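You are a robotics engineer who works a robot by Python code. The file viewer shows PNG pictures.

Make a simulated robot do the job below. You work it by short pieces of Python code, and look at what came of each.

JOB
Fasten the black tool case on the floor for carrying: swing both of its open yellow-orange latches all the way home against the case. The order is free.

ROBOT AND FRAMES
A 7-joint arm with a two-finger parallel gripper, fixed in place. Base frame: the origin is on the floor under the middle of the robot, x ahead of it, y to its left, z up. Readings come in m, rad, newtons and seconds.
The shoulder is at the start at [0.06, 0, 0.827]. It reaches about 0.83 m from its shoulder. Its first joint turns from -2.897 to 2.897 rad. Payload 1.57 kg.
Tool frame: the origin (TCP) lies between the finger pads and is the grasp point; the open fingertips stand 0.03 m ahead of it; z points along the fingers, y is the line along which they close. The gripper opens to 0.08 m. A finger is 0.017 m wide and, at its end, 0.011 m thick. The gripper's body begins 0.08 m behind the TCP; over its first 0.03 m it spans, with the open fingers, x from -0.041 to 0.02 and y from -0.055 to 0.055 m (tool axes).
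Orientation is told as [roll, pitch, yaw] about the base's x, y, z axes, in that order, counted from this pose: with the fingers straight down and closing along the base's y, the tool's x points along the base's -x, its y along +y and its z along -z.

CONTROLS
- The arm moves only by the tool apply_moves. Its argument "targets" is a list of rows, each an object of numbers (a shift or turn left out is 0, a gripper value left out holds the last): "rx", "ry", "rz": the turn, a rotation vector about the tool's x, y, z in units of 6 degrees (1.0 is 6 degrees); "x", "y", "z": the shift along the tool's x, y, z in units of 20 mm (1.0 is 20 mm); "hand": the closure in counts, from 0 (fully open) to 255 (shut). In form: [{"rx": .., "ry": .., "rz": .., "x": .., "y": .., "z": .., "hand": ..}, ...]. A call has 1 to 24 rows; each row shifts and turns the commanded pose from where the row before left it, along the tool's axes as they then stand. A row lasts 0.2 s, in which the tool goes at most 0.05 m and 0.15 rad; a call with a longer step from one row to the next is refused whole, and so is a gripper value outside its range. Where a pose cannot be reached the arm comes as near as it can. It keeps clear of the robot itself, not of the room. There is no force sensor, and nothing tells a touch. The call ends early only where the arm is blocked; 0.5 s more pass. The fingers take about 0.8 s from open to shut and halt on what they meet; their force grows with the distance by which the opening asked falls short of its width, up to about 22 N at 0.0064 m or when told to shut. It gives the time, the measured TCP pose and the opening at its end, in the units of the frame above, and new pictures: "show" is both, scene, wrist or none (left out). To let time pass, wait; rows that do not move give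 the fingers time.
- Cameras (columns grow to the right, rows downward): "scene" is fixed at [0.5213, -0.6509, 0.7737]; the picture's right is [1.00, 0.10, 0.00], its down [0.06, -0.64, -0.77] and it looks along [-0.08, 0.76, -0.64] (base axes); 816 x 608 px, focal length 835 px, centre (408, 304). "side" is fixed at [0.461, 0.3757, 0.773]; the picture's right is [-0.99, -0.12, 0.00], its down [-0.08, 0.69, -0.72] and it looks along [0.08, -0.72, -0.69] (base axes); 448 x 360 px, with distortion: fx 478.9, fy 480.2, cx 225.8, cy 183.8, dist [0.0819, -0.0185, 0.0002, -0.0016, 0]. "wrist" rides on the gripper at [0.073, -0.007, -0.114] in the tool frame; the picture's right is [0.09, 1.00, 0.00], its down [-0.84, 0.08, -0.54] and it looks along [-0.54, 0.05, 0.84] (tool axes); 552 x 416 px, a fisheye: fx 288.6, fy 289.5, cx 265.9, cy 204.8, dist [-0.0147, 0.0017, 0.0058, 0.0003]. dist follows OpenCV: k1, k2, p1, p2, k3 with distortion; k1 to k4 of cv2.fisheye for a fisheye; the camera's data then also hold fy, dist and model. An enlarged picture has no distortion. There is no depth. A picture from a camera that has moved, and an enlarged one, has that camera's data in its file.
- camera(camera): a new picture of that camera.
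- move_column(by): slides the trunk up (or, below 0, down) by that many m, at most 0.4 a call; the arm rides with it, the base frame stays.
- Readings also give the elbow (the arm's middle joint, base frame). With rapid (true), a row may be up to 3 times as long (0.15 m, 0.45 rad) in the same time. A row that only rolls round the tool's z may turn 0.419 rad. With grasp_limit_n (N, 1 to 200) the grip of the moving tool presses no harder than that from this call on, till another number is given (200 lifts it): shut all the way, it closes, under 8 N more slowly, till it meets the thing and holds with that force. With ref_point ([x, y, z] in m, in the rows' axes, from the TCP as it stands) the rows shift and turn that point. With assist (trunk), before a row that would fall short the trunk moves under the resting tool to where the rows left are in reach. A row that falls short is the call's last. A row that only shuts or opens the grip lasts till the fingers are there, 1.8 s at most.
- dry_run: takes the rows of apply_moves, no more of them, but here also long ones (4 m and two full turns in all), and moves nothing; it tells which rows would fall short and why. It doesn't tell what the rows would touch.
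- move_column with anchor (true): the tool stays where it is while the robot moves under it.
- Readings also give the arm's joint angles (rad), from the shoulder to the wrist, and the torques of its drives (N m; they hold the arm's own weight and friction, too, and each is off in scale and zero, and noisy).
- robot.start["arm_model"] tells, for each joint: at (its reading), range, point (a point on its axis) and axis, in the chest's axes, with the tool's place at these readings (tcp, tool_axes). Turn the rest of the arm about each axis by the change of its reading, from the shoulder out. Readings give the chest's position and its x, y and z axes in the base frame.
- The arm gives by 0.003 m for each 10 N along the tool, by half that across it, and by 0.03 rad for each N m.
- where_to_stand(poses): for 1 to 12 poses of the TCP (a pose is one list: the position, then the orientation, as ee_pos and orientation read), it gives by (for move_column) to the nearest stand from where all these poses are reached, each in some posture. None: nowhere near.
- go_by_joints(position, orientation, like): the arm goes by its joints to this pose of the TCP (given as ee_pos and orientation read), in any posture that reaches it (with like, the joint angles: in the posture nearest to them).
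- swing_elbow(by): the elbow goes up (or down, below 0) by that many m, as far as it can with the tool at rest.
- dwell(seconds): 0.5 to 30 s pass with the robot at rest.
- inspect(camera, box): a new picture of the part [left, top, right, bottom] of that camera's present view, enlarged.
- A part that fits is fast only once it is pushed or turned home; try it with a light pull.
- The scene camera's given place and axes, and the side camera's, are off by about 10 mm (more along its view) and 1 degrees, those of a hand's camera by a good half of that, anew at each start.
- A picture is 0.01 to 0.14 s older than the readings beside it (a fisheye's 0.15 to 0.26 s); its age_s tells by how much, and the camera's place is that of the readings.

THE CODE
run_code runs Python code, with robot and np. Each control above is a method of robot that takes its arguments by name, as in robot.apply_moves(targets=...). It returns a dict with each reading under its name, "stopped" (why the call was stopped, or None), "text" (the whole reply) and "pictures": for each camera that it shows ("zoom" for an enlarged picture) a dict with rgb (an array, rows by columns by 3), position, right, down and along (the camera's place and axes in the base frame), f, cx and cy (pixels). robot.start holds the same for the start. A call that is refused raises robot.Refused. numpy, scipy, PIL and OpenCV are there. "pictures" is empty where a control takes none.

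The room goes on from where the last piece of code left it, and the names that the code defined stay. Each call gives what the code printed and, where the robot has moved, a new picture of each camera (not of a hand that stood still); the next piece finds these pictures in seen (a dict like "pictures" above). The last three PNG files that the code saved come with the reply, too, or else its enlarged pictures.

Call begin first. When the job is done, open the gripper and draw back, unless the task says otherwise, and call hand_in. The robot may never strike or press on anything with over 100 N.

Request:
begin()

```text
The code runs in /workdir/runs/start0.
time_s: 0.0
ee_pos: [0.3094, -0.2979, 0.4073]
orientation: [0.001, 0.001, -0.001]
grip_width: 0.0801
joint angles: [0.826, 0.239, 0.059, 1.735, -0.016, -1.974, -0.888]
joint torques: [0.1, 7.48, -0.06, 4.5, -0.01, 0.02, 0.03]
elbow: [0.1241, -0.074, 0.5422]
trunk travel left (down, up): [-0.202, 0.788]
chest position: [-0.0001, 0.0006, 0.8264]
chest axes: [[1.0, 0.0, 0.0], [0.0, 1.0, 0.0], [0.0, 0.0, 1.0]]
at 0 s; pictures: scene, wrist, side
```

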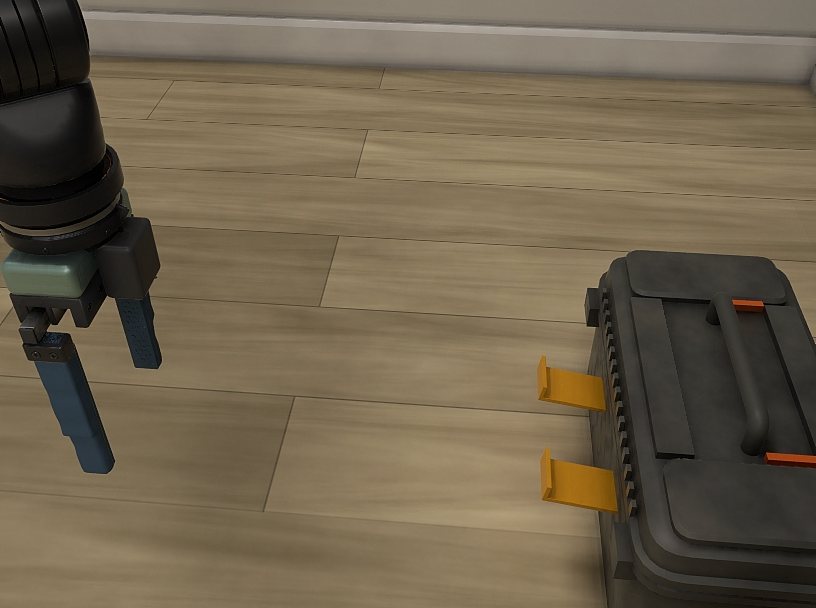

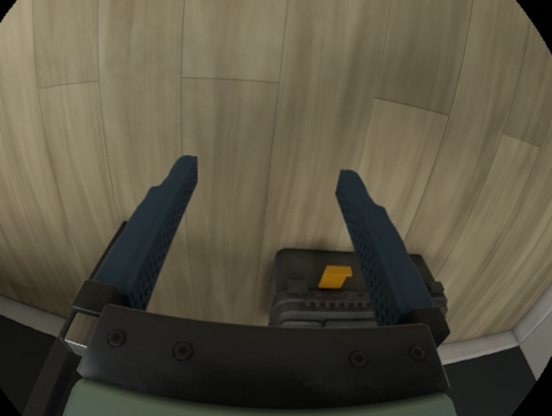

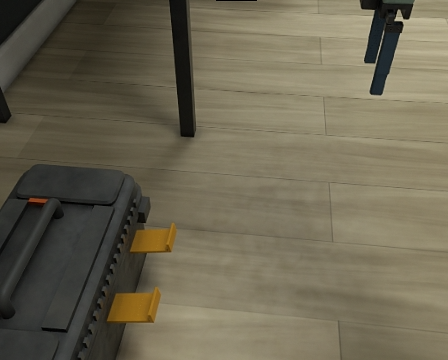

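```python
import json
print(robot.start.keys())
for k,v in robot.start['pictures'].items():
    print(k,{a:b for a,b in v.items() if a!='rgb'})
print(robot.start['arm_model'])
r=robot.inspect(camera='scene',box=[510,330,690,540])
print(r['text'])
r2=robot.inspect(camera='side',box=[70,190,220,340])
r3=robot.inspect(camera='wrist',box=[260,230,460,350])
```

```text
dict_keys(['stopped', 'text', 'time_s', 'ee_pos', 'orientation', 'grip_width', 'joint angles', 'joint torques', 'elbow', 'trunk travel left (down, up)', 'chest position', 'chest axes', 'pictures', 'arm_model'])
scene {'position': array([ 0.5213, -0.6509,  0.7737]), 'right': array([0.9952, 0.0981, 0.    ]), 'down': array([ 0.0629, -0.6384, -0.7671]), 'along': array([-0.0752,  0.7634, -0.6415]), 'f': 835.2, 'cx': 408.0, 'cy': 304.0, 'age_s': 0.041}
wrist {'position': array([ 0.2348, -0.3049,  0.5213]), 'right': array([-9.300e-02,  9.956e-01, -6.000e-04]), 'down': array([0.8377, 0.0786, 0.5406]), 'along': array([ 0.5382,  0.0498, -0.8413]), 'f': 288.6, 'cx': 265.9, 'cy': 204.8, 'fy': 289.5, 'dist': array([-0.0147,  0.0017,  0.0058,  0.0003]), 'model': 'fisheye', 'age_s': 0.188}
side {'position': array([0.461 , 0.3757, 0.773 ]), 'right': array([-0.9931, -0.1172,  0.    ]), 'down': array([-0.0809,  0.6856, -0.7234]), 'along': array([ 0.0848, -0.7185, -0.6904]), 'f': 478.9, 'cx': 225.8, 'cy': 183.8, 'fy': 480.2, 'dist': array([ 0.0819, -0.0185,  0.0002, -0.0016,  0.    ]), 'model': 'radial', 'age_s': 0.02}
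{'at': [0.82519, 0.23963, 0.05917, 1.73538, -0.01518, -1.97467, -0.88872], 'range': [[-2.86234, 2.86234], [-1.15192, 2.16421], [-2.56563, 2.56563], [0.03491, 2.56563], [-2.86234, 2.86234], [-2.00713, 2.00713], [-3.00197, 3.00197]], 'point': [[0.06, 0.0, 0.09], [0.06, 0.0, 0.0], [0.0745, -0.0157, -0.0874], [0.1269, -0.0751, -0.2843], [0.1904, -0.1525, -0.2744], [0.3087, -0.2981, -0.1942], [0.3087, -0.2981, -0.2642]], 'axis': [[0.0, 0.0, -1.0], [-0.7346, -0.6785, 0.0], [0.161, -0.1744, -0.9714], [-0.7723, -0.6351, -0.014], [0.5799, -0.7137, 0.3929], [-0.7761, -0.6306, -0.0001], [0.0001, 0.0001, -1.0]], 'slides': [False, False, False, False, False, False, False], 'tcp': [0.3087, -0.2981, -0.4192], 'tool_axes': [[-1.0, -0.0002, -0.0001], [-0.0002, 1.0, 0.0001], [0.0001, 0.0001, -1.0]]}
2.90 times; it has an f, cx and cy of its own
at 0 s; pictures: 002_zoom.png, 003_zoom.png, 004_zoom.png
```

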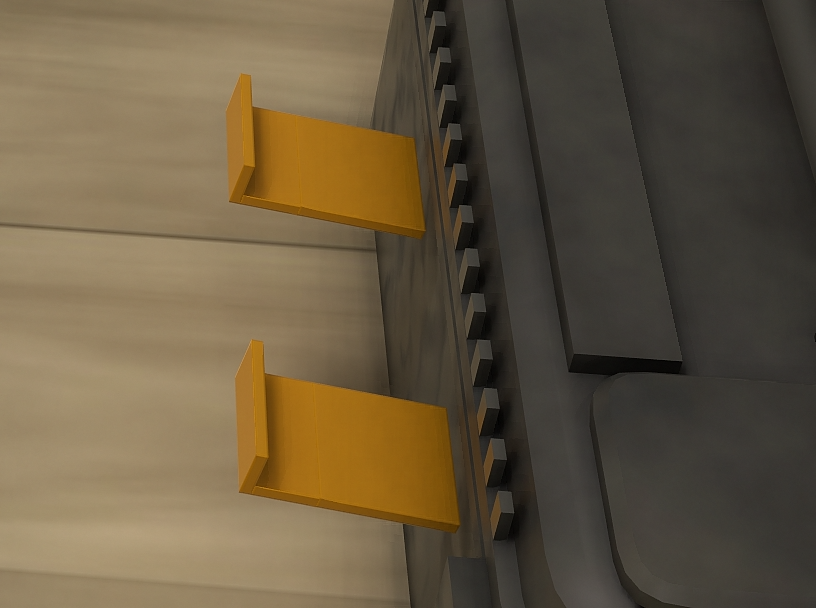

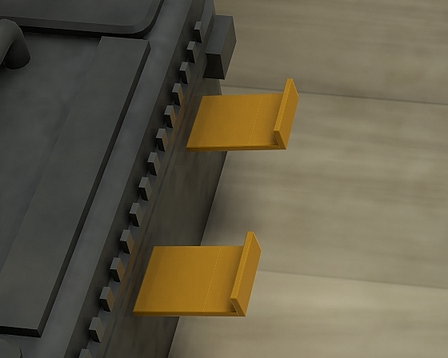

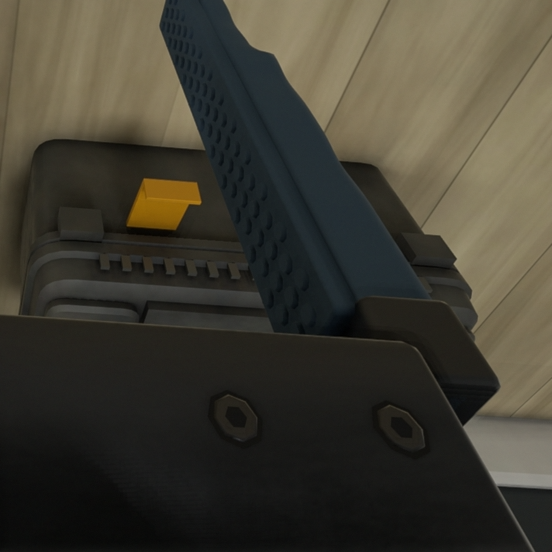

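```python
from PIL import Image
Z={}
def zoom(name,cam,box):
    r=robot.inspect(camera=cam,box=box)
    p=r['pictures']['zoom']; Z[name]=p
    print(name,p['rgb'].shape,{a:b for a,b in p.items() if a!='rgb'})
    return p
zs=r['pictures']['zoom']; zd=r2['pictures']['zoom']
print({a:b for a,b in zs.items() if a!='rgb'}); print({a:b for a,b in zd.items() if a!='rgb'})
def ray(p,u,v):
    d=p['along']+p['right']*(u-p['cx'])/p['f']+p['down']*(v-p['cy'])/p.get('fy',p['f'])
    return np.array(p['position']),d/np.linalg.norm(d)
def tri(*obs):
    A=np.zeros((3,3));b=np.zeros(3);R=[]
    for p,u,v in obs:
        o,d=ray(p,u,v);M=np.eye(3)-np.outer(d,d);A+=M;b+=M@o;R.append((o,M))
    X=np.linalg.solve(A,b)
    return X,[float(np.linalg.norm(M@(X-o))) for o,M in R]
def proj(p,X):
    d=np.array(X)-p['position']
    z=d@p['along']
    return p['cx']+p['f']*(d@p['right'])/z, p['cy']+p.get('fy',p['f'])*(d@p['down'])/z
np.set_printoptions(precision=4,suppress=True)
# near latch in scene (y more negative) = top latch in side
pts={'A hinge -y':((459,524),(201,96)),'A hinge +y':((446,407),(187,146)),
'A lip top -y':((268,457),(297,80)),'A lip top +y':((263,341),(284,131)),
'B hinge -y':((425,231),(150,247)),'B hinge +y':((414,138),(134,310)),
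'B lip top -y':((254,166),(254,233)),'B lip top +y':((250,75),(238,298))}
for k,(a,b) in pts.items(): print(k,tri((zs,*a),(zd,*b)))
zoom('sA','scene',[520,430,650,530]); zoom('sB','scene',[520,335,650,435]); zoom('dA','side',[110,200,190,270])
```

```text
{'position': array([ 0.5213, -0.6509,  0.7737]), 'right': array([0.9952, 0.0981, 0.    ]), 'down': array([ 0.0629, -0.6384, -0.7671]), 'along': array([-0.0752,  0.7634, -0.6415]), 'f': 2418.2, 'cx': -147.9, 'cy': -75.3, 'age_s': 0.041}
{'position': array([0.461 , 0.3757, 0.773 ]), 'right': array([-0.9931, -0.1172,  0.    ]), 'down': array([-0.0809,  0.6856, -0.7234]), 'along': array([ 0.0848, -0.7185, -0.6904]), 'f': 1157.0, 'cx': 417.1, 'cy': -15.0, 'age_s': 0.02}
A hinge -y (array([ 0.6765, -0.1593,  0.1272]), [0.007227922005764065, 0.007227922005764023])
A hinge +y (array([ 0.6754, -0.1125,  0.128 ]), [0.006256029440158154, 0.006256029440158137])
A lip top -y (array([ 0.608 , -0.1609,  0.1537]), [0.002649631277734098, 0.00264963127773416])
A lip top +y (array([ 0.6078, -0.1137,  0.1543]), [0.0026129577613789616, 0.0026129577613786797])
B hinge -y (array([ 0.6769, -0.0295,  0.1261]), [0.007661820771891609, 0.007661820771891583])
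B hinge +y (array([0.675 , 0.0169, 0.1271]), [0.006203492412084226, 0.006203492412084277])
B lip top -y (array([ 0.6089, -0.031 ,  0.1531]), [0.004147158865303001, 0.0041471588653030295])
B lip top +y (array([0.6084, 0.016 , 0.1535]), [0.003913209799859475, 0.003913209799859611])
sA (608, 816, 3) {'position': array([ 0.5213, -0.6509,  0.7737]), 'right': array([0.9952, 0.0981, 0.    ]), 'down': array([ 0.0629, -0.6384, -0.7671]), 'along': array([-0.0752,  0.7634, -0.6415]), 'f': 5078.2, 'cx': -668.2, 'cy': -766.1, 'age_s': 0.041}
sB (608, 816, 3) {'position': array([ 0.5213, -0.6509,  0.7737]), 'right': array([0.9952, 0.0981, 0.    ]), 'down': array([ 0.0629, -0.6384, -0.7671]), 'along': array([-0.0752,  0.7634, -0.6415]), 'f': 5078.2, 'cx': -668.2, 'cy': -188.5, 'age_s': 0.041}
dA (358, 448, 3) {'position': array([0.461 , 0.3757, 0.773 ]), 'right': array([-0.9931, -0.1172,  0.    ]), 'down': array([-0.0809,  0.6856, -0.7234]), 'along': array([ 0.0848, -0.7185, -0.6904]), 'f': 2463.3, 'cx': 611.8, 'cy': -82.5, 'age_s': 0.02}
at 0 s; pictures: 005_zoom.png, 006_zoom.png, 007_zoom.png
```

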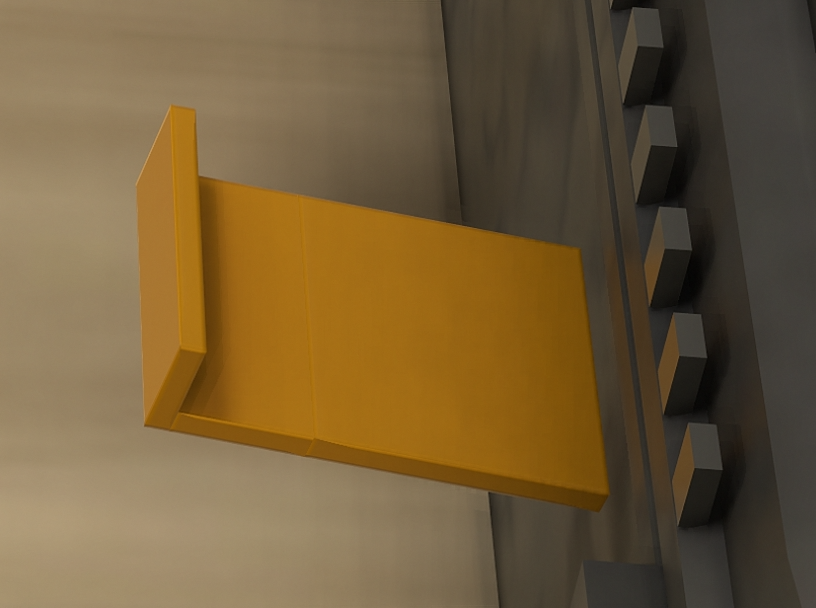

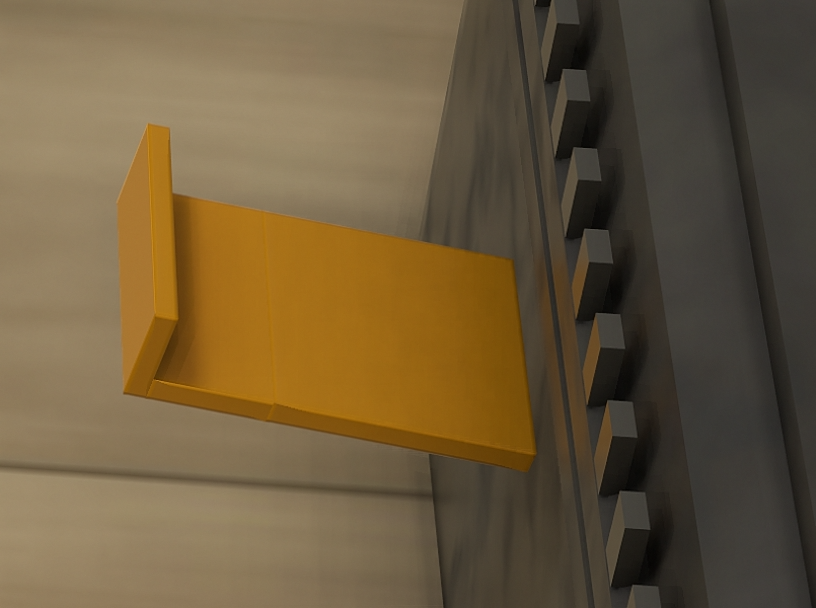

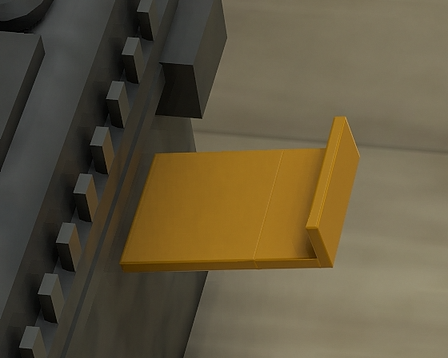

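```python
from scipy.spatial.transform import Rotation as Rot
R0=np.diag([-1.,1,-1])
def Rof(o): return Rot.from_euler('xyz',o).as_matrix()@R0
state={'last':robot.start}
def cur():
    l=state['last']; return np.array(l['ee_pos']),Rof(l['orientation'])
def rows_to(p0,Ra,wps,step=0.03,astep=0.12,hand=None):
    rows=[];p=p0.copy();R=Ra.copy()
    for (p1,o1) in wps:
        p1=np.array(p1,float);R1=Rof(o1)
        rv=Rot.from_matrix(R.T@R1).as_rotvec()
        n=max(1,int(np.ceil(max(np.linalg.norm(p1-p)/step,np.linalg.norm(rv)/astep)-1e-6)))
        dp=(p1-p)/n;dR=Rot.from_rotvec(rv/n).as_matrix()
        for i in range(n):
            s=R.T@dp/0.02; a=np.degrees(rv/n)/6
            row=dict(x=float(s[0]),y=float(s[1]),z=float(s[2]),rx=float(a[0]),ry=float(a[1]),rz=float(a[2]))
            if hand is not None: row['hand']=hand
            rows.append(row); p=p+dp;R=R@dR
    return rows
def rep(r):
    print('t',r['time_s'],'pos',r['ee_pos'],'ori',r['orientation'],'grip',r['grip_width'],'stopped',r['stopped'])
    print('  q',r['joint angles'],'tau',r['joint torques'],'elbow',r['elbow'],'chest',r['chest position'])
def go(wps,step=0.03,astep=0.12,hand=None,show='none',**kw):
    p,R=cur(); rows=rows_to(p,R,wps,step,astep,hand)
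    for i in range(0,len(rows),24):
        r=robot.apply_moves(targets=rows[i:i+24],show=show,**kw); state['last']=r
        if r['stopped']: print(r['text']); break
    rep(r); return r
sd=robot.start['pictures']['side']
o,d=ray(sd,188,136);print('leg',o-d*o[2]/d[2])
for pit in (-45,-60,-70):
    P=[[x,y,z,0,np.radians(pit),0] for y in (-0.136,-0.006) for x,z in ((0.58,0.115),(0.65,0.19),(0.5,0.15))]
    print(pit,robot.where_to_stand(poses=P)['text'])
```

```text
leg [ 0.6751 -0.5962  0.    ]
-45 by: -0.2
-60 by: -0.2
-70 by: -0.2
at 0 s; pictures: scene, wrist, side
```

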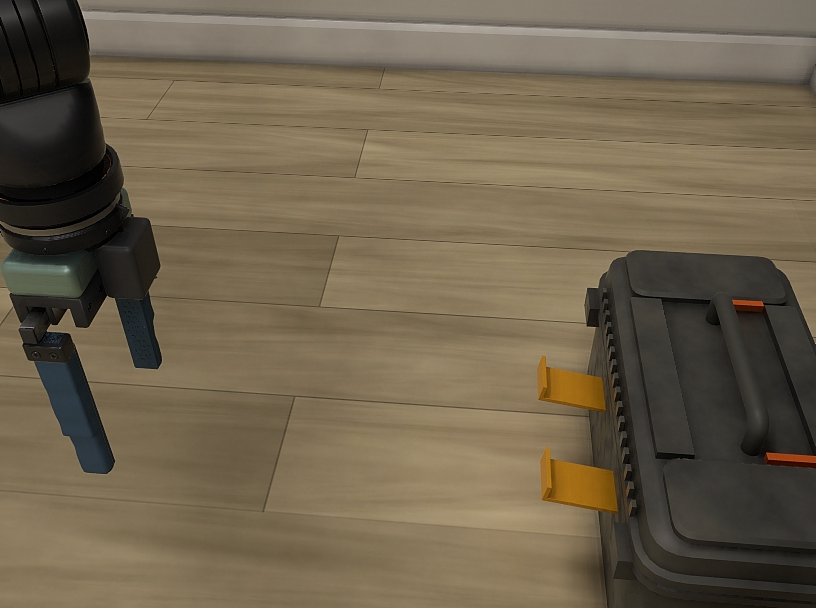

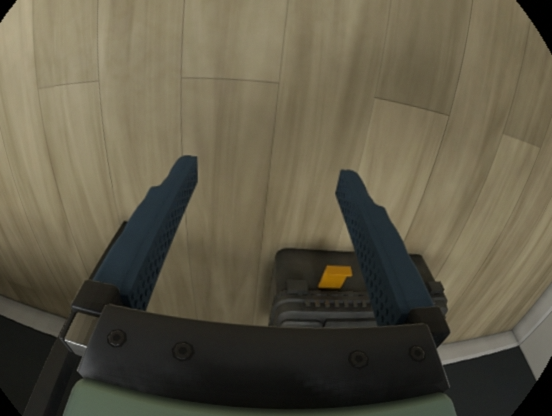

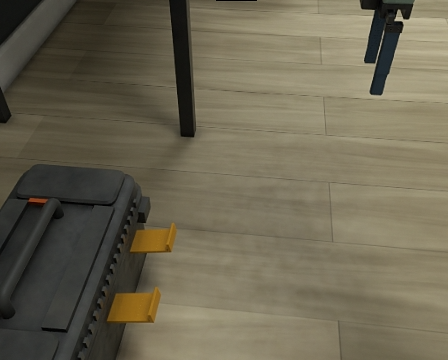

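```python
D=np.radians
p,R=cur()
rows=rows_to(p,R,[([0.50,-0.136,0.47],[0,D(-30),0])])
print(robot.dry_run(targets=rows)['text'])
r=go([([0.50,-0.136,0.47],[0,D(-30),0])])
r=robot.move_column(by=-0.2);state['last']=r;rep(r);print(r['text'])
```

```text
every row is in reach
t 2.4 pos [0.501, -0.1374, 0.4698] ori [0.002, -0.526, 0.0] grip 0.0801 stopped None
  q [0.469, 0.178, -0.077, 1.932, 0.209, -1.618, -0.33] tau [0.11, 7.11, 0.29, 4.73, 0.23, 0.58, 0.04] elbow [0.1351, -0.0334, 0.5385] chest [-0.0001, 0.0006, 0.8264]
t 5.4 pos [0.5012, -0.1375, 0.2722] ori [0.002, -0.526, 0.0] grip 0.0801 stopped None
  q [0.473, 0.178, -0.08, 1.934, 0.211, -1.618, -0.33] tau [0.22, 6.59, 0.12, 4.45, 0.16, 0.56, -0.01] elbow [0.1336, -0.0342, 0.3398] chest [0.0005, 0.0001, 0.6271]
time_s: 5.4
ee_pos: [0.5012, -0.1375, 0.2722]
orientation: [0.002, -0.526, 0.0]
grip_width: 0.0801
joint angles: [0.473, 0.178, -0.08, 1.934, 0.211, -1.618, -0.33]
joint torques: [0.22, 6.59, 0.12, 4.45, 0.16, 0.56, -0.01]
elbow: [0.1336, -0.0342, 0.3398]
trunk travel left (down, up): [-0.002, 0.988]
chest position: [0.0005, 0.0001, 0.6271]
chest axes: [[1.0, 0.0, 0.0], [0.0, 1.0, 0.0], [0.0, 0.0, 1.0]]
at 5 s; pictures: scene, wrist, side
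```

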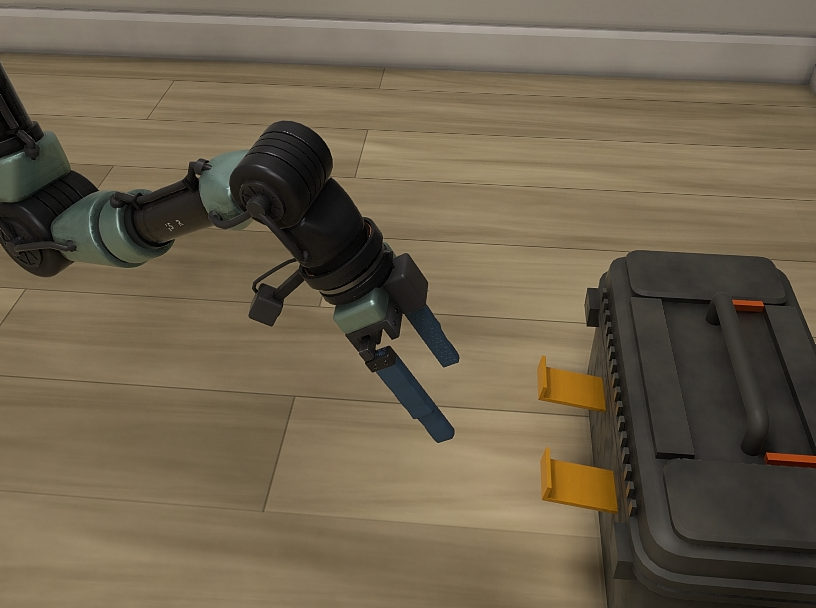

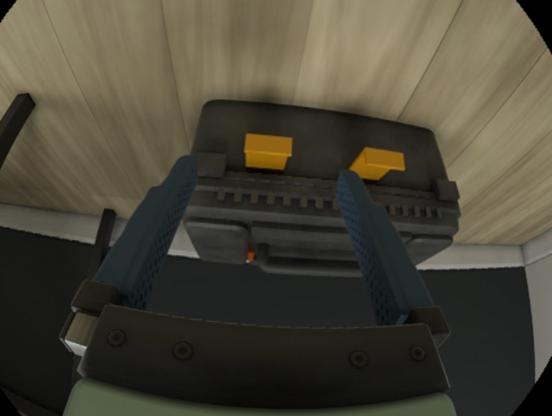

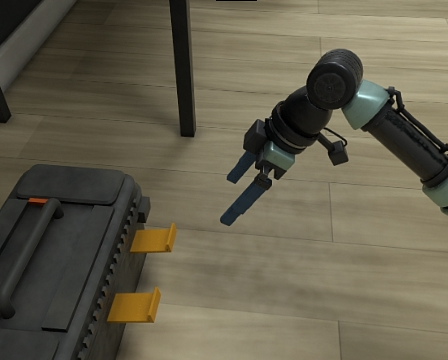

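```python
zoom('w1','wrist',[215,115,325,225]); zoom('s1','scene',[380,320,520,460]); zoom('d1','side',[195,150,285,240])
p,R=cur()
for s in (-1,1):
    X=p+R@np.array([0,s*0.0455,0.03]); print(X,proj(Z['s1'],X),proj(Z['d1'],X))
for k,(a,b) in pts.items(): 
    X=tri((zs,*a),(zd,*b))[0]; print(k,np.round(proj(Z['w1'],X)))
```

```text
w1 (552, 552, 3) {'position': array([ 0.3788, -0.1448,  0.3325]), 'right': array([-0.0819,  0.9957, -0.0433]), 'down': array([0.4516, 0.0758, 0.889 ]), 'along': array([ 0.8884,  0.0533, -0.4559]), 'f': 1380.6, 'cx': 254.4, 'cy': 452.0, 'age_s': 0.198}
s1 (608, 816, 3) {'position': array([ 0.5213, -0.6509,  0.7737]), 'right': array([0.9952, 0.0981, 0.    ]), 'down': array([ 0.0629, -0.6384, -0.7671]), 'along': array([-0.0752,  0.7634, -0.6415]), 'f': 3627.3, 'cx': 225.6, 'cy': -69.5, 'age_s': 0.018}
d1 (358, 448, 3) {'position': array([0.461 , 0.3757, 0.773 ]), 'right': array([-0.9931, -0.1172,  0.    ]), 'down': array([-0.0809,  0.6856, -0.7234]), 'along': array([ 0.0848, -0.7185, -0.6904]), 'f': 1914.2, 'cx': 167.1, 'cy': 134.5, 'age_s': 0.03}
[ 0.5163 -0.1829  0.2462] (np.float64(438.95160433191097), np.float64(480.8491083199949)) (np.float64(193.32472607708513), np.float64(118.65023264442573))
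[ 0.5162 -0.0919  0.2463] (np.float64(461.48896292535954), np.float64(155.05138681135838)) (np.float64(167.02332847461068), np.float64(286.45561298551183))
A hinge -y [139. 262.]
A hinge +y [319. 277.]
A lip top -y [123. 177.]
A lip top +y [351. 198.]
B hinge -y [630. 300.]
B hinge +y [805. 314.]
B lip top -y [737. 230.]
B lip top +y [954. 249.]
at 5 s; pictures: 016_zoom.png, 017_zoom.png, 018_zoom.png
```

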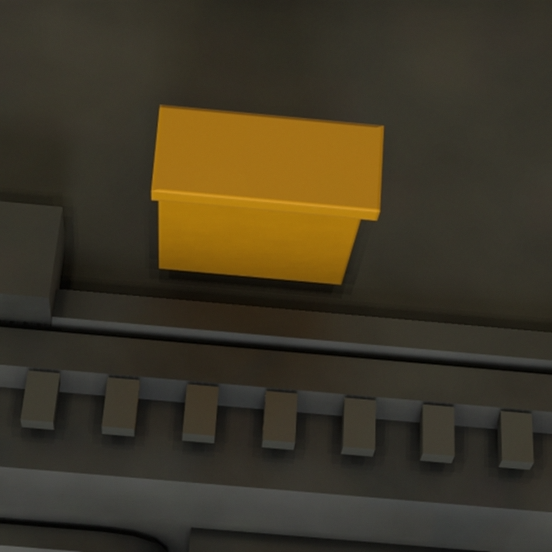

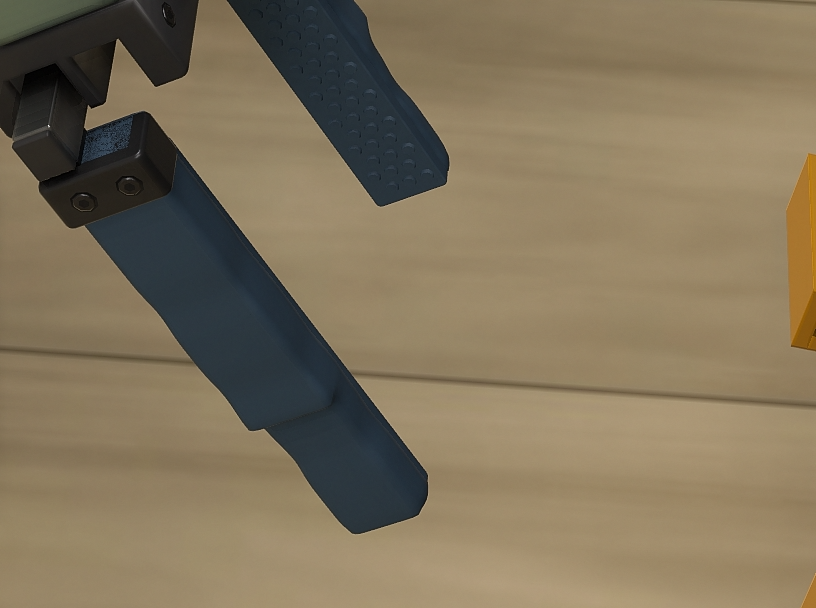

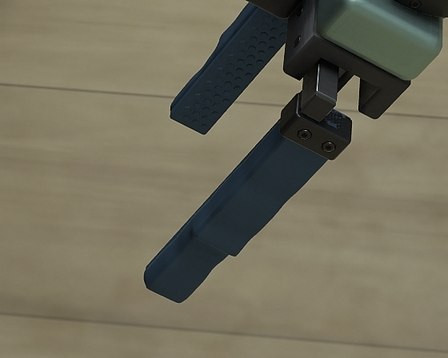

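```python
cal=[]
p,R=cur()
cal+= [('s1',p+R@[0,0.04,0.03],(414,195)),('d1',p+R@[0,-0.04,0.03],(188,126))]
p,R=cur()
wp=[([0.515,-0.131,0.135],[0,D(-60),0])]
print(robot.dry_run(targets=rows_to(p,R,wp))['text'])
r=go(wp,step=0.02,astep=0.08)
zoom('w2','wrist',[190,50,350,210]); zoom('s2','scene',[420,400,660,580]); zoom('d2','side',[120,200,260,312])
```

```text
every row is in reach
t 7.2 pos [0.5161, -0.1332, 0.1308] ori [0.002, -1.044, -0.001] grip 0.0801 stopped None
  q [0.483, -0.093, -0.01, 1.489, 0.829, -0.564, -0.997] tau [0.25, 4.8, 0.2, 5.53, 0.32, 0.41, 0.07] elbow [0.061, 0.002, 0.3241] chest [0.0005, 0.0001, 0.6271]
w2 (552, 552, 3) {'position': array([ 0.3772, -0.139 ,  0.1239]), 'right': array([-0.0463,  0.9958, -0.0793]), 'down': array([-0.0482,  0.0771,  0.9958]), 'along': array([0.9977, 0.0499, 0.0445]), 'f': 866.6, 'cx': 260.8, 'cy': 534.8, 'age_s': 0.197}
s2 (608, 816, 3) {'position': array([ 0.5213, -0.6509,  0.7737]), 'right': array([0.9952, 0.0981, 0.    ]), 'down': array([ 0.0629, -0.6384, -0.7671]), 'along': array([-0.0752,  0.7634, -0.6415]), 'f': 2821.2, 'cx': -37.9, 'cy': -324.3, 'age_s': 0.017}
d2 (358, 448, 3) {'position': array([0.461 , 0.3757, 0.773 ]), 'right': array([-0.9931, -0.1172,  0.    ]), 'down': array([-0.0809,  0.6856, -0.7234]), 'along': array([ 0.0848, -0.7185, -0.6904]), 'f': 1537.8, 'cx': 338.0, 'cy': -50.7, 'age_s': 0.029}
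at 7 s; pictures: scene, wrist, side, 021_zoom.png, 022_zoom.png, 023_zoom.png
```

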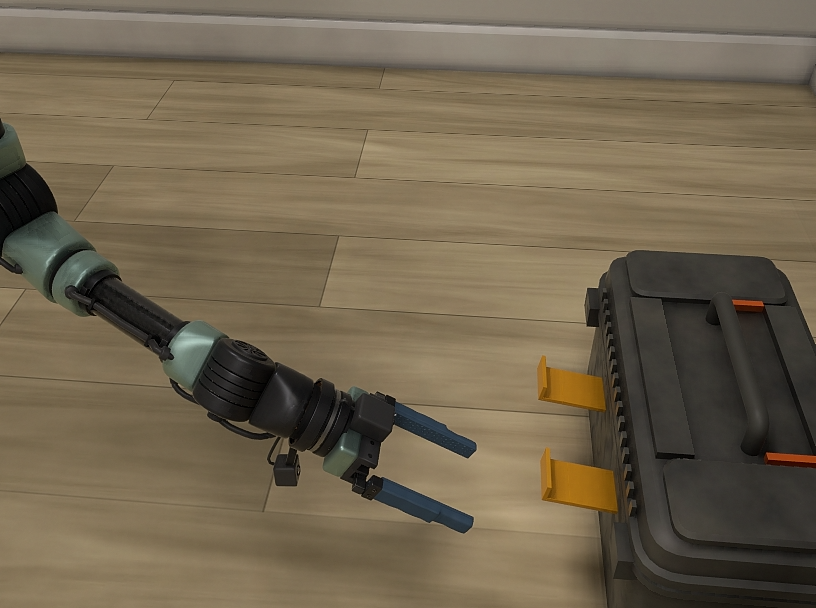

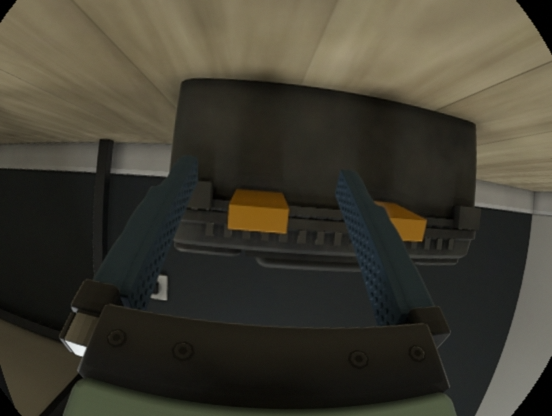

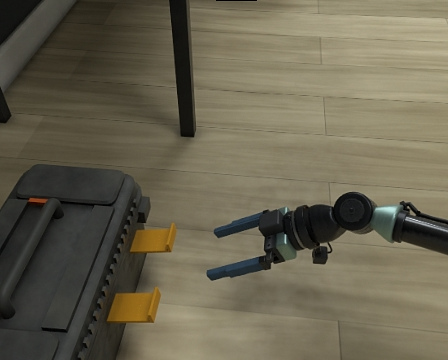

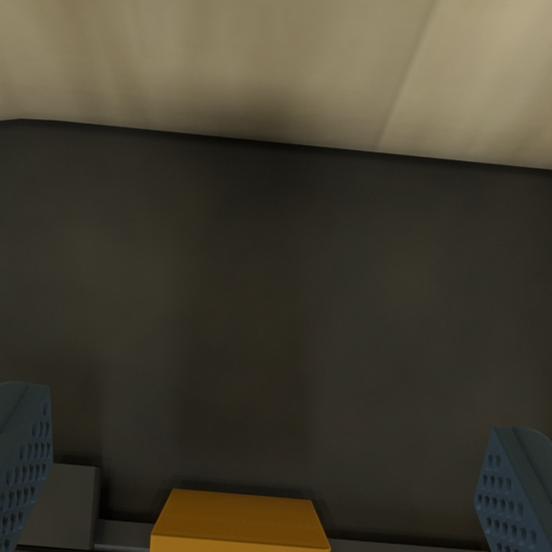

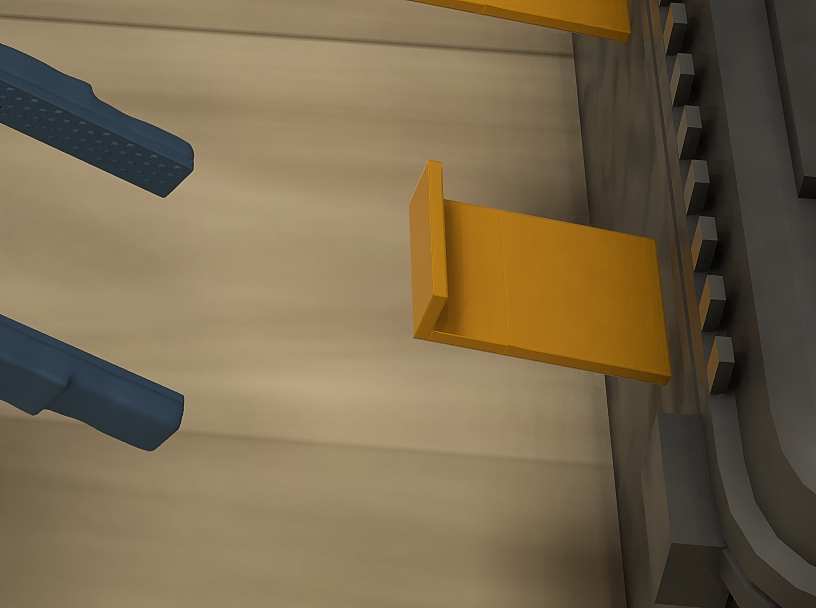

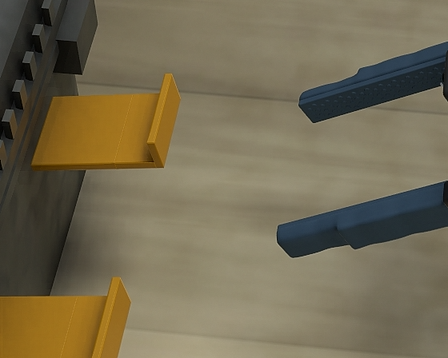

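```python
p2,R2=cur()
zoom('w3','wrist',[205,165,315,275]); zoom('w4','wrist',[170,130,380,260]); zoom('w5','wrist',[350,170,460,280])
for s in (-1,1):
  for sx in (-1,1):
    X=p2+R2@np.array([sx*0.0085,s*0.04,0.03]); print(s,sx,X,np.round(proj(Z['s2'],X)),np.round(proj(Z['d2'],X)),np.round(proj(Z['w2'],X)),np.round(proj(Z['w4'],X)))
```

```text
w3 (552, 552, 3) {'position': array([ 0.3772, -0.139 ,  0.1239]), 'right': array([-0.0463,  0.9958, -0.0793]), 'down': array([-0.0482,  0.0771,  0.9958]), 'along': array([0.9977, 0.0499, 0.0445]), 'f': 1399.7, 'cx': 306.3, 'cy': 197.9, 'age_s': 0.197}
w4 (552, 552, 3) {'position': array([ 0.3772, -0.139 ,  0.1239]), 'right': array([-0.0463,  0.9958, -0.0793]), 'down': array([-0.0482,  0.0771,  0.9958]), 'along': array([0.9977, 0.0499, 0.0445]), 'f': 704.3, 'cx': 249.4, 'cy': 302.5, 'age_s': 0.197}
w5 (552, 552, 3) {'position': array([ 0.3772, -0.139 ,  0.1239]), 'right': array([-0.0463,  0.9958, -0.0793]), 'down': array([-0.0482,  0.0771,  0.9958]), 'along': array([0.9977, 0.0499, 0.0445]), 'f': 1048.3, 'cx': -315.5, 'cy': 184.1, 'age_s': 0.197}
-1 -1 [ 0.5463 -0.1732  0.123 ] [222. 383.] [301. 107.] [ 44. 474.] [ 73. 253.]
-1 1 [ 0.5378 -0.1732  0.1083] [188. 413.] [317. 125.] [ 40. 393.] [ 70. 187.]
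1 -1 [ 0.5463 -0.0932  0.1231] [229. 161.] [280. 224.] [453. 507.] [405. 280.]
1 1 [ 0.5377 -0.0932  0.1084] [198. 190.] [297. 243.] [472. 430.] [421. 217.]
at 7 s; pictures: 025_zoom.png, 026_zoom.png, 027_zoom.png
```

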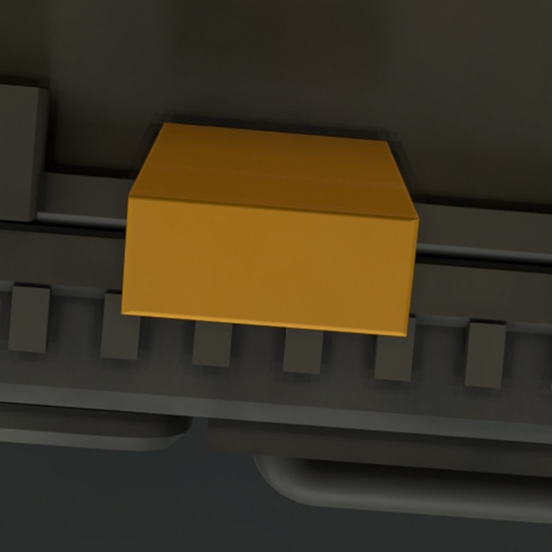

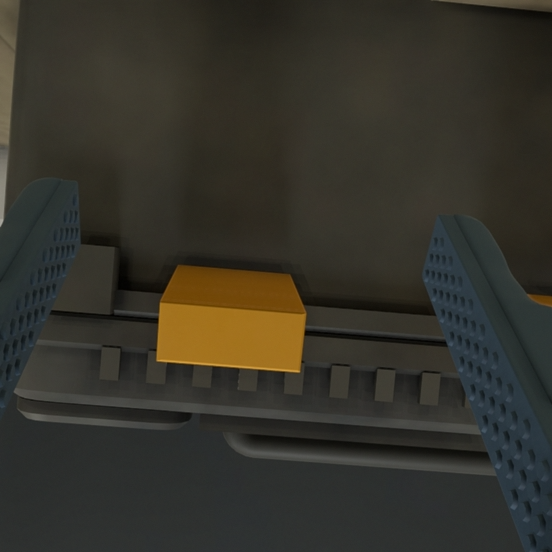

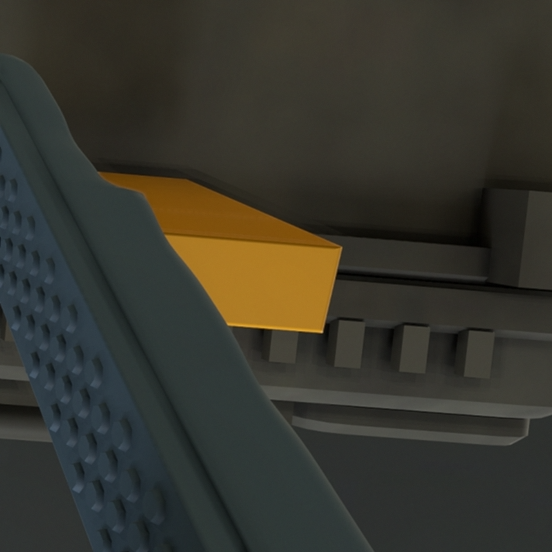

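```python
from scipy.optimize import least_squares
Z['zs']=zs;Z['zd']=zd
p1=np.array([0.5012,-0.1375,0.2722]);R1=Rof([0.002,-0.526,0.0])
camof=lambda n: {'zs':0,'zd':1}.get(n, {'s':0,'d':1,'w':2}.get(n[0]))
obs={'Aht-':[('sA',608,495),('dA',156,154),('w1',159,268)],'Aht+':[('sA',580,249),('dA',121,263),('w1',343,284)],
'Ahb-':[('sA',599,511),('w3',165,123)],'Ahb+':[('dA',124,271),('w3',386,141)],
'Aob-':[('sA',144,426),('dA',360,156),('w1',160,105),('w3',128,196)],'Aob+':[('sA',136,185),('dA',332,267),('w1',384,126),('w3',418,219)],
'Alo-':[('sA',181,349),('dA',346,117),('w1',152,190),('w3',122,313)],'Alo+':[('sA',171,106),('dA',317,228),('w1',380,211),('w3',407,336)],
'Ali-':[('sA',206,351),('dA',335,117),('w1',152,198)],'Ali+':[('sA',195,109),('dA',306,228),('w1',379,220)],
'Bht-':[('sB',535,454),('zd',150,247)],'Bht+':[('sB',513,261),('zd',134,310)],'Bhb+':[('zd',136,315),('w5',187,179)],
'Bob-':[('sB',123,393),('zd',261,260)],'Bob+':[('sB',117,203),('zd',245,316),('w5',342,247)],
'Blo-':[('sB',156,317),('zd',254,233)],'Blo+':[('sB',149,124),('zd',237,298),('w5',323,332)]}
F=lambda p,R,sx,s:p+R@np.array([sx*0.008,s*0.04,0.03])
known=[('s2',F(p2,R2,1,1),164,197),('s2',F(p2,R2,-1,1),192,169),('w4',F(p2,R2,1,1),440,215),('w4',F(p2,R2,-1,1),423,277),
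('d2',F(p2,R2,1,-1),314,123),('d2',F(p2,R2,-1,-1),300,106),('w4',F(p2,R2,1,-1),77,181),('w4',F(p2,R2,-1,-1),80,243),
('s1',F(p1,R1,1,1),381,207),('s1',F(p1,R1,-1,1),447,183),('d1',F(p1,R1,1,-1),205,134),('d1',F(p1,R1,-1,-1),171,118)]
def corr(p,c):
    M=np.array([p['right'],p['down'],p['along']]).T
    M2=M@Rot.from_rotvec(c[3:]).as_matrix()
    q=dict(p);q['position']=p['position']+M@c[:3];q['right'],q['down'],q['along']=M2.T
    return q
names=list(obs)
X0=np.array([tri(*[(Z[n],u,v) for n,u,v in obs[k]])[0] for k in names])
def res(x):
    C=x[:18].reshape(3,6);P=x[18:].reshape(-1,3);out=[]
    def e(n,X,u,v,s):
        q=corr(Z[n],C[camof(n)]);a,b=proj(q,X);dist=np.linalg.norm(X-q['position'])
        out.extend([(a-u)/q['f']*dist/s,(b-v)/q['f']*dist/s])
    for k,X in zip(names,P):
        for n,u,v in obs[k]: e(n,X,u,v,0.0006)
    for n,X,u,v in known: e(n,X,u,v,0.001)
    sg=np.array([[.01,.01,.015,.017,.017,.017]]*2+[[.005,.005,.007,.01,.01,.01]])
    return np.r_[out,(C/sg).ravel()]
sol=least_squares(res,np.r_[np.zeros(18),X0.ravel()])
C=sol.x[:18].reshape(3,6);print(C,np.sqrt(np.mean(sol.fun**2)))
PT=dict(zip(names,sol.x[18:].reshape(-1,3)))
for k in names: print(k,PT[k])
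def CZ(n): return corr(Z[n],C[camof(n)])
def T(*o): return tri(*[(CZ(n),u,v) for n,u,v in o])
```

```text
[[ 0.0021 -0.0121 -0.0017 -0.0104  0.0094 -0.0012]
 [-0.001  -0.0011  0.0055 -0.0026  0.0031  0.0056]
 [-0.0005  0.0002  0.0044 -0.0047 -0.0129 -0.0091]] 0.40482250138597714
Aht- [ 0.6799 -0.1591  0.1298]
Aht+ [ 0.6799 -0.1116  0.1298]
Ahb- [ 0.6793 -0.1594  0.126 ]
Ahb+ [ 0.6792 -0.1121  0.1256]
Aob- [ 0.6083 -0.1592  0.1378]
Aob+ [ 0.6085 -0.112   0.1376]
Alo- [ 0.6116 -0.159   0.1573]
Alo+ [ 0.6118 -0.1118  0.1572]
Ali- [ 0.6153 -0.1589  0.1567]
Ali+ [ 0.6155 -0.1116  0.1568]
Bht- [ 0.6814 -0.0299  0.1293]
Bht+ [0.6799 0.0158 0.1299]
Bhb+ [0.679  0.0165 0.1253]
Bob- [ 0.6087 -0.0263  0.1327]
Bob+ [0.6087 0.0163 0.1371]
Blo- [ 0.6117 -0.0303  0.1563]
Blo+ [0.6118 0.0164 0.157 ]
at 7 s; pictures: none, as the robot has not moved
```

```python
H=np.array([0.6795,0.1277]);yA=-0.1355;yB=-0.007
ORI=[0,D(-60),0];EDGE=np.array([-0.008,0,0.03])
def tcp_for(E,ori=ORI): return np.array(E)-Rof(ori)@EDGE
def arc(th,y,r=0.058):
    t=D(th);e=H+r*np.array([-np.cos(t),np.sin(t)])+0.002*np.array([-np.sin(t),-np.cos(t)])
    return np.array([e[0],y,e[1]])
def edge():
    p,R=cur();e=p+R@EDGE;d=np.array([H[0]-e[0],e[2]-H[1]])
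    print('edge',e,'r %.4f th %.1f'%(np.linalg.norm(d),np.degrees(np.arctan2(d[1],d[0]))));return e
r=robot.apply_moves(targets=[{'hand':255}]);state['last']=r;rep(r)
p,R=cur()
wp=[(tcp_for([0.585,yA,0.119]),ORI),(tcp_for(arc(-6,yA)),ORI)]
full=wp+[(tcp_for(arc(t,yA)),ORI) for t in range(0,91,10)]
print(robot.dry_run(targets=rows_to(p,R,full))['text'])
r=go(wp,step=0.01);edge()
zoom('s3','scene',[480,410,660,545]); zoom('w6','wrist',[190,120,340,270]);
```

```text
t 8.1 pos [0.5159, -0.133, 0.1312] ori [0.002, -1.047, -0.001] grip 0.0 stopped None
  q [0.483, -0.094, -0.012, 1.491, 0.827, -0.564, -0.995] tau [0.21, 5.42, 0.03, 5.01, 0.41, 0.43, 0.01] elbow [0.061, 0.002, 0.3241] chest [0.0005, 0.0001, 0.627]
every row is in reach
t 10.2 pos [0.5899, -0.1344, 0.1284] ori [0.002, -1.047, -0.001] grip 0.0 stopped None
  q [0.428, 0.15, -0.056, 1.21, 0.785, -0.468, -0.915] tau [0.41, 7.74, 0.18, 4.94, 0.37, 0.59, -0.01] elbow [0.1278, -0.0283, 0.3349] chest [0.0005, 0.0001, 0.627]
edge [ 0.6199 -0.1344  0.1203] r 0.0601 th -7.1
s3 (608, 816, 3) {'position': array([ 0.5213, -0.6509,  0.7737]), 'right': array([0.9952, 0.0981, 0.    ]), 'down': array([ 0.0629, -0.6384, -0.7671]), 'along': array([-0.0752,  0.7634, -0.6415]), 'f': 3761.6, 'cx': -321.6, 'cy': -477.4, 'age_s': 0.043}
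w6 (552, 552, 3) {'position': array([ 0.4541, -0.1406,  0.1232]), 'right': array([-0.0474,  0.9958, -0.0782]), 'down': array([-0.0488,  0.076 ,  0.9959]), 'along': array([0.9976, 0.051 , 0.045 ]), 'f': 1004.9, 'cx': 279.2, 'cy': 313.4, 'age_s': 0.19}
at 10 s; pictures: scene, wrist, side, 031_zoom.png, 032_zoom.png
```

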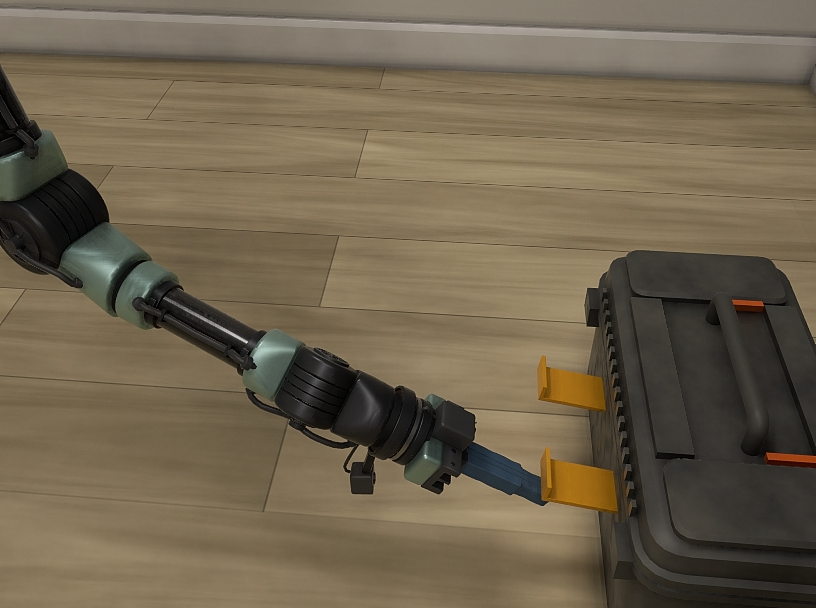

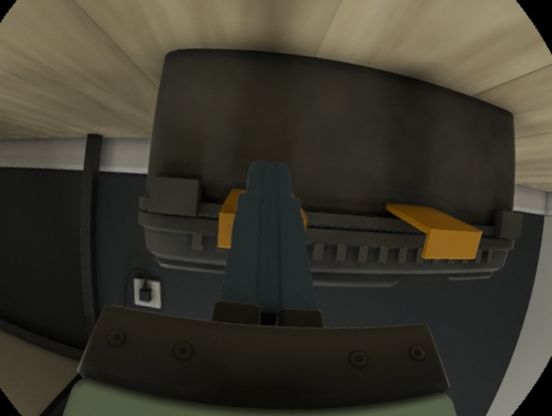

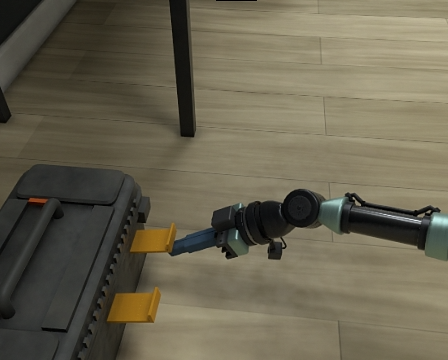

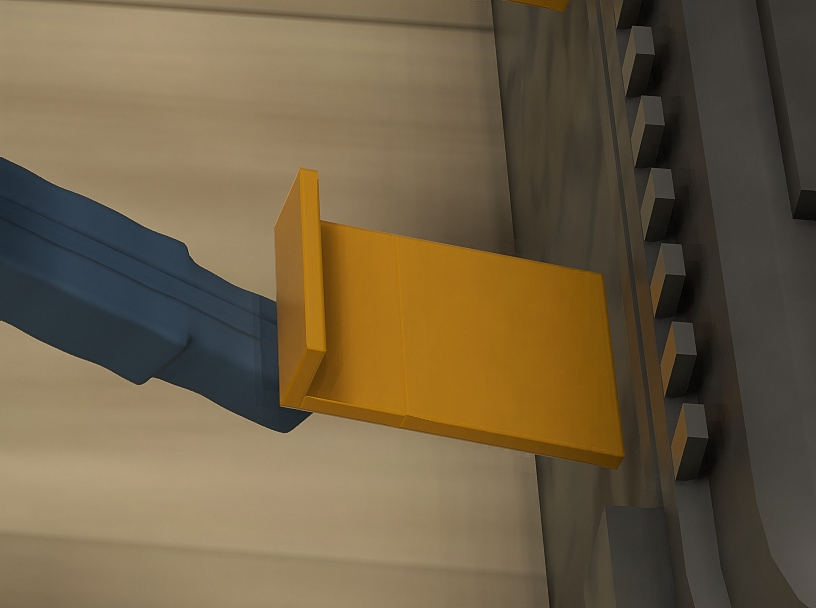

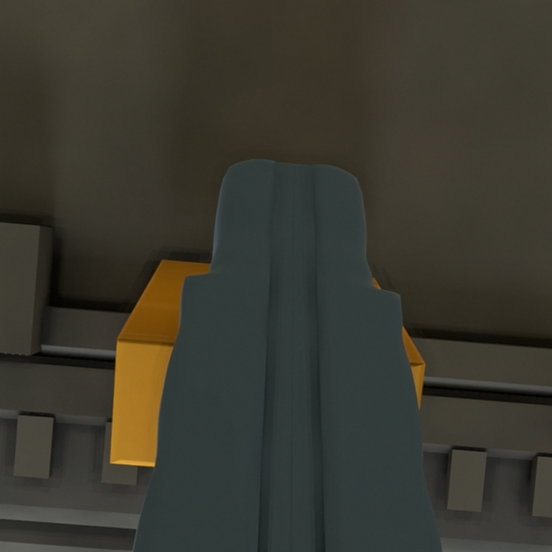

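```python
r=go([(tcp_for(arc(t,yA)),ORI) for t in range(0,56,5)],step=0.01);edge()
zoom('s4','scene',[500,400,680,535]); zoom('d4','side',[100,185,210,275]);
```

```text
t 13.0 pos [0.6153, -0.134, 0.1839] ori [0.0, -1.047, 0.0] grip 0.0 stopped None
  q [0.393, 0.19, -0.044, 1.339, 0.574, -0.588, -0.668] tau [0.16, 8.12, 0.12, 5.51, 0.25, 0.62, 0.08] elbow [0.1403, -0.0332, 0.3394] chest [0.0005, 0.0001, 0.627]
edge [ 0.6453 -0.134   0.1758] r 0.0590 th 54.6
s4 (608, 816, 3) {'position': array([ 0.5213, -0.6509,  0.7737]), 'right': array([0.9952, 0.0981, 0.    ]), 'down': array([ 0.0629, -0.6384, -0.7671]), 'along': array([-0.0752,  0.7634, -0.6415]), 'f': 3761.6, 'cx': -411.7, 'cy': -432.4, 'age_s': 0.036}
d4 (358, 448, 3) {'position': array([0.461 , 0.3757, 0.773 ]), 'right': array([-0.9931, -0.1172,  0.    ]), 'down': array([-0.0809,  0.6856, -0.7234]), 'along': array([ 0.0848, -0.7185, -0.6904]), 'f': 1919.4, 'cx': 505.7, 'cy': -5.0, 'age_s': 0.048}
at 13 s; pictures: scene, wrist, side, 035_zoom.png, 036_zoom.png
```

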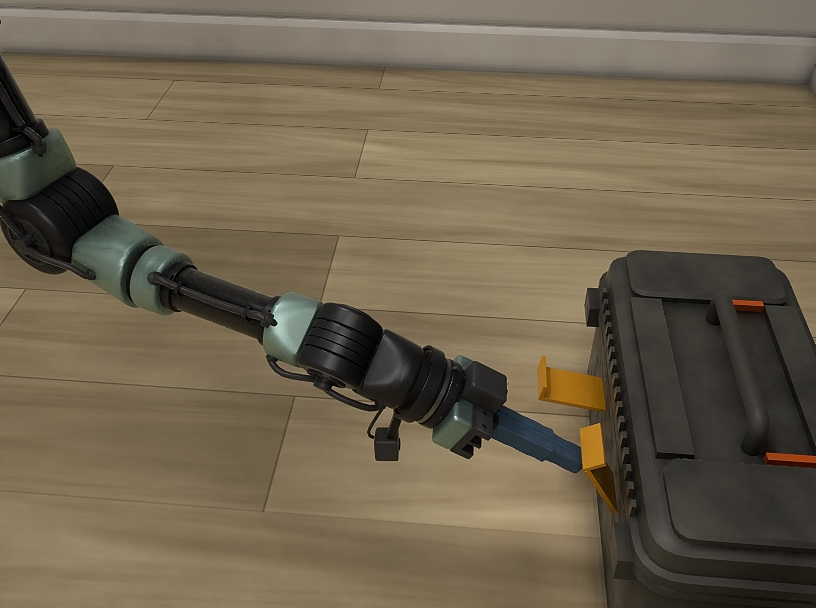

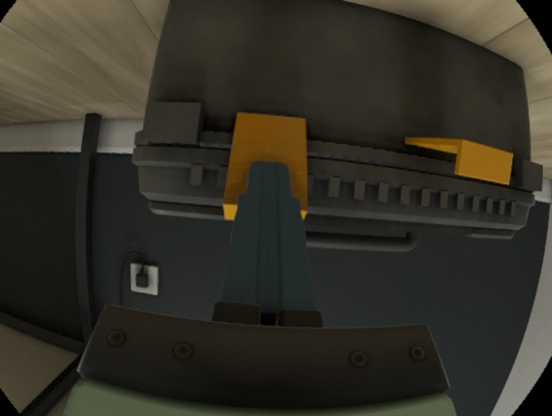

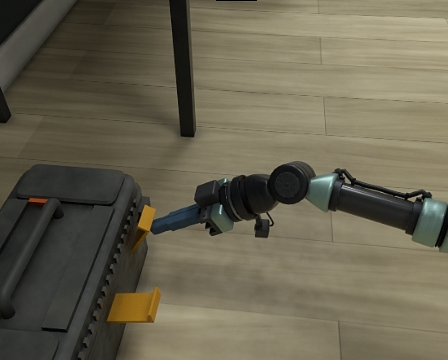

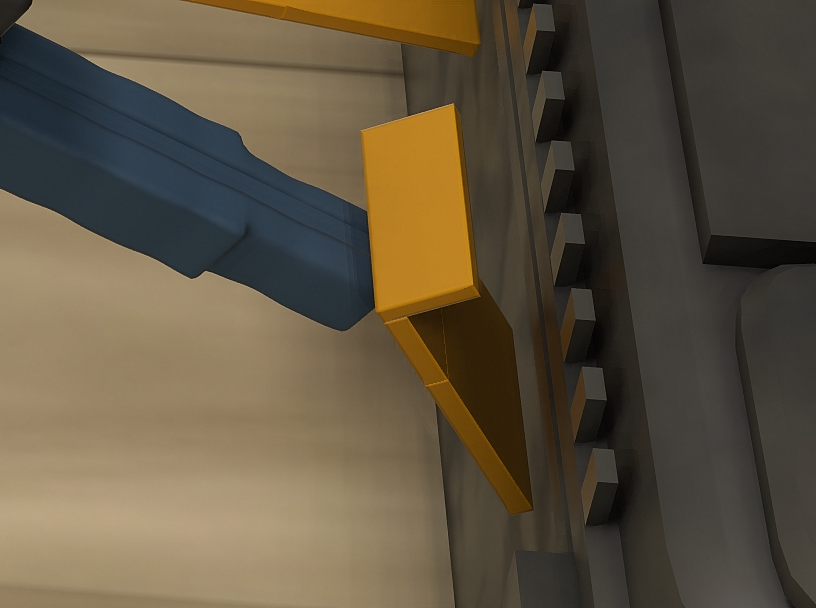

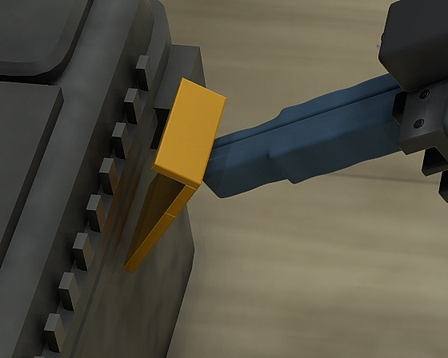

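```python
def onplane(n,u,v,y):
    o,d=ray(CZ(n),u,v);return o+d*(y-o[1])/d[1]
def ang(n,hb,ob,y):
    a=onplane(n,*hb,y);b=onplane(n,*ob,y);d=b-a
    print('hinge',a,'outer',b,'len %.4f angle %.1f'%(np.linalg.norm(d),np.degrees(np.arctan2(d[2],-d[0]))))
ang('sA',(599,511),(144,426),-0.1592);ang('s4',(514,514),(376,311),-0.1592)
r=go([(tcp_for(arc(t,yA)),ORI) for t in np.arange(58,80.1,2)],step=0.01);edge()
zoom('s5','scene',[500,400,680,535]); zoom('d5','side',[100,185,210,275]);
```

```text
hinge [ 0.6795 -0.1592  0.1256] outer [ 0.6082 -0.1592  0.1378] len 0.0723 angle 9.7
hinge [ 0.6769 -0.1592  0.1251] outer [ 0.6395 -0.1592  0.1876] len 0.0728 angle 59.1
t 15.8 pos [0.6374, -0.137, 0.1918] ori [0.002, -1.047, -0.001] grip 0.0 stopped None
  q [0.379, 0.262, -0.044, 1.276, 0.553, -0.586, -0.637] tau [-0.04, 8.28, 0.15, 5.67, 0.21, 0.68, 0.06] elbow [0.1601, -0.0392, 0.3419] chest [0.0005, 0.0001, 0.627]
edge [ 0.6674 -0.137   0.1837] r 0.0573 th 77.8
s5 (608, 816, 3) {'position': array([ 0.5213, -0.6509,  0.7737]), 'right': array([0.9952, 0.0981, 0.    ]), 'down': array([ 0.0629, -0.6384, -0.7671]), 'along': array([-0.0752,  0.7634, -0.6415]), 'f': 3761.6, 'cx': -411.7, 'cy': -432.4, 'age_s': 0.046}
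d5 (358, 448, 3) {'position': array([0.461 , 0.3757, 0.773 ]), 'right': array([-0.9931, -0.1172,  0.    ]), 'down': array([-0.0809,  0.6856, -0.7234]), 'along': array([ 0.0848, -0.7185, -0.6904]), 'f': 1919.4, 'cx': 505.7, 'cy': -5.0, 'age_s': 0.025}
at 16 s; pictures: scene, wrist, side, 039_zoom.png, 040_zoom.png
```

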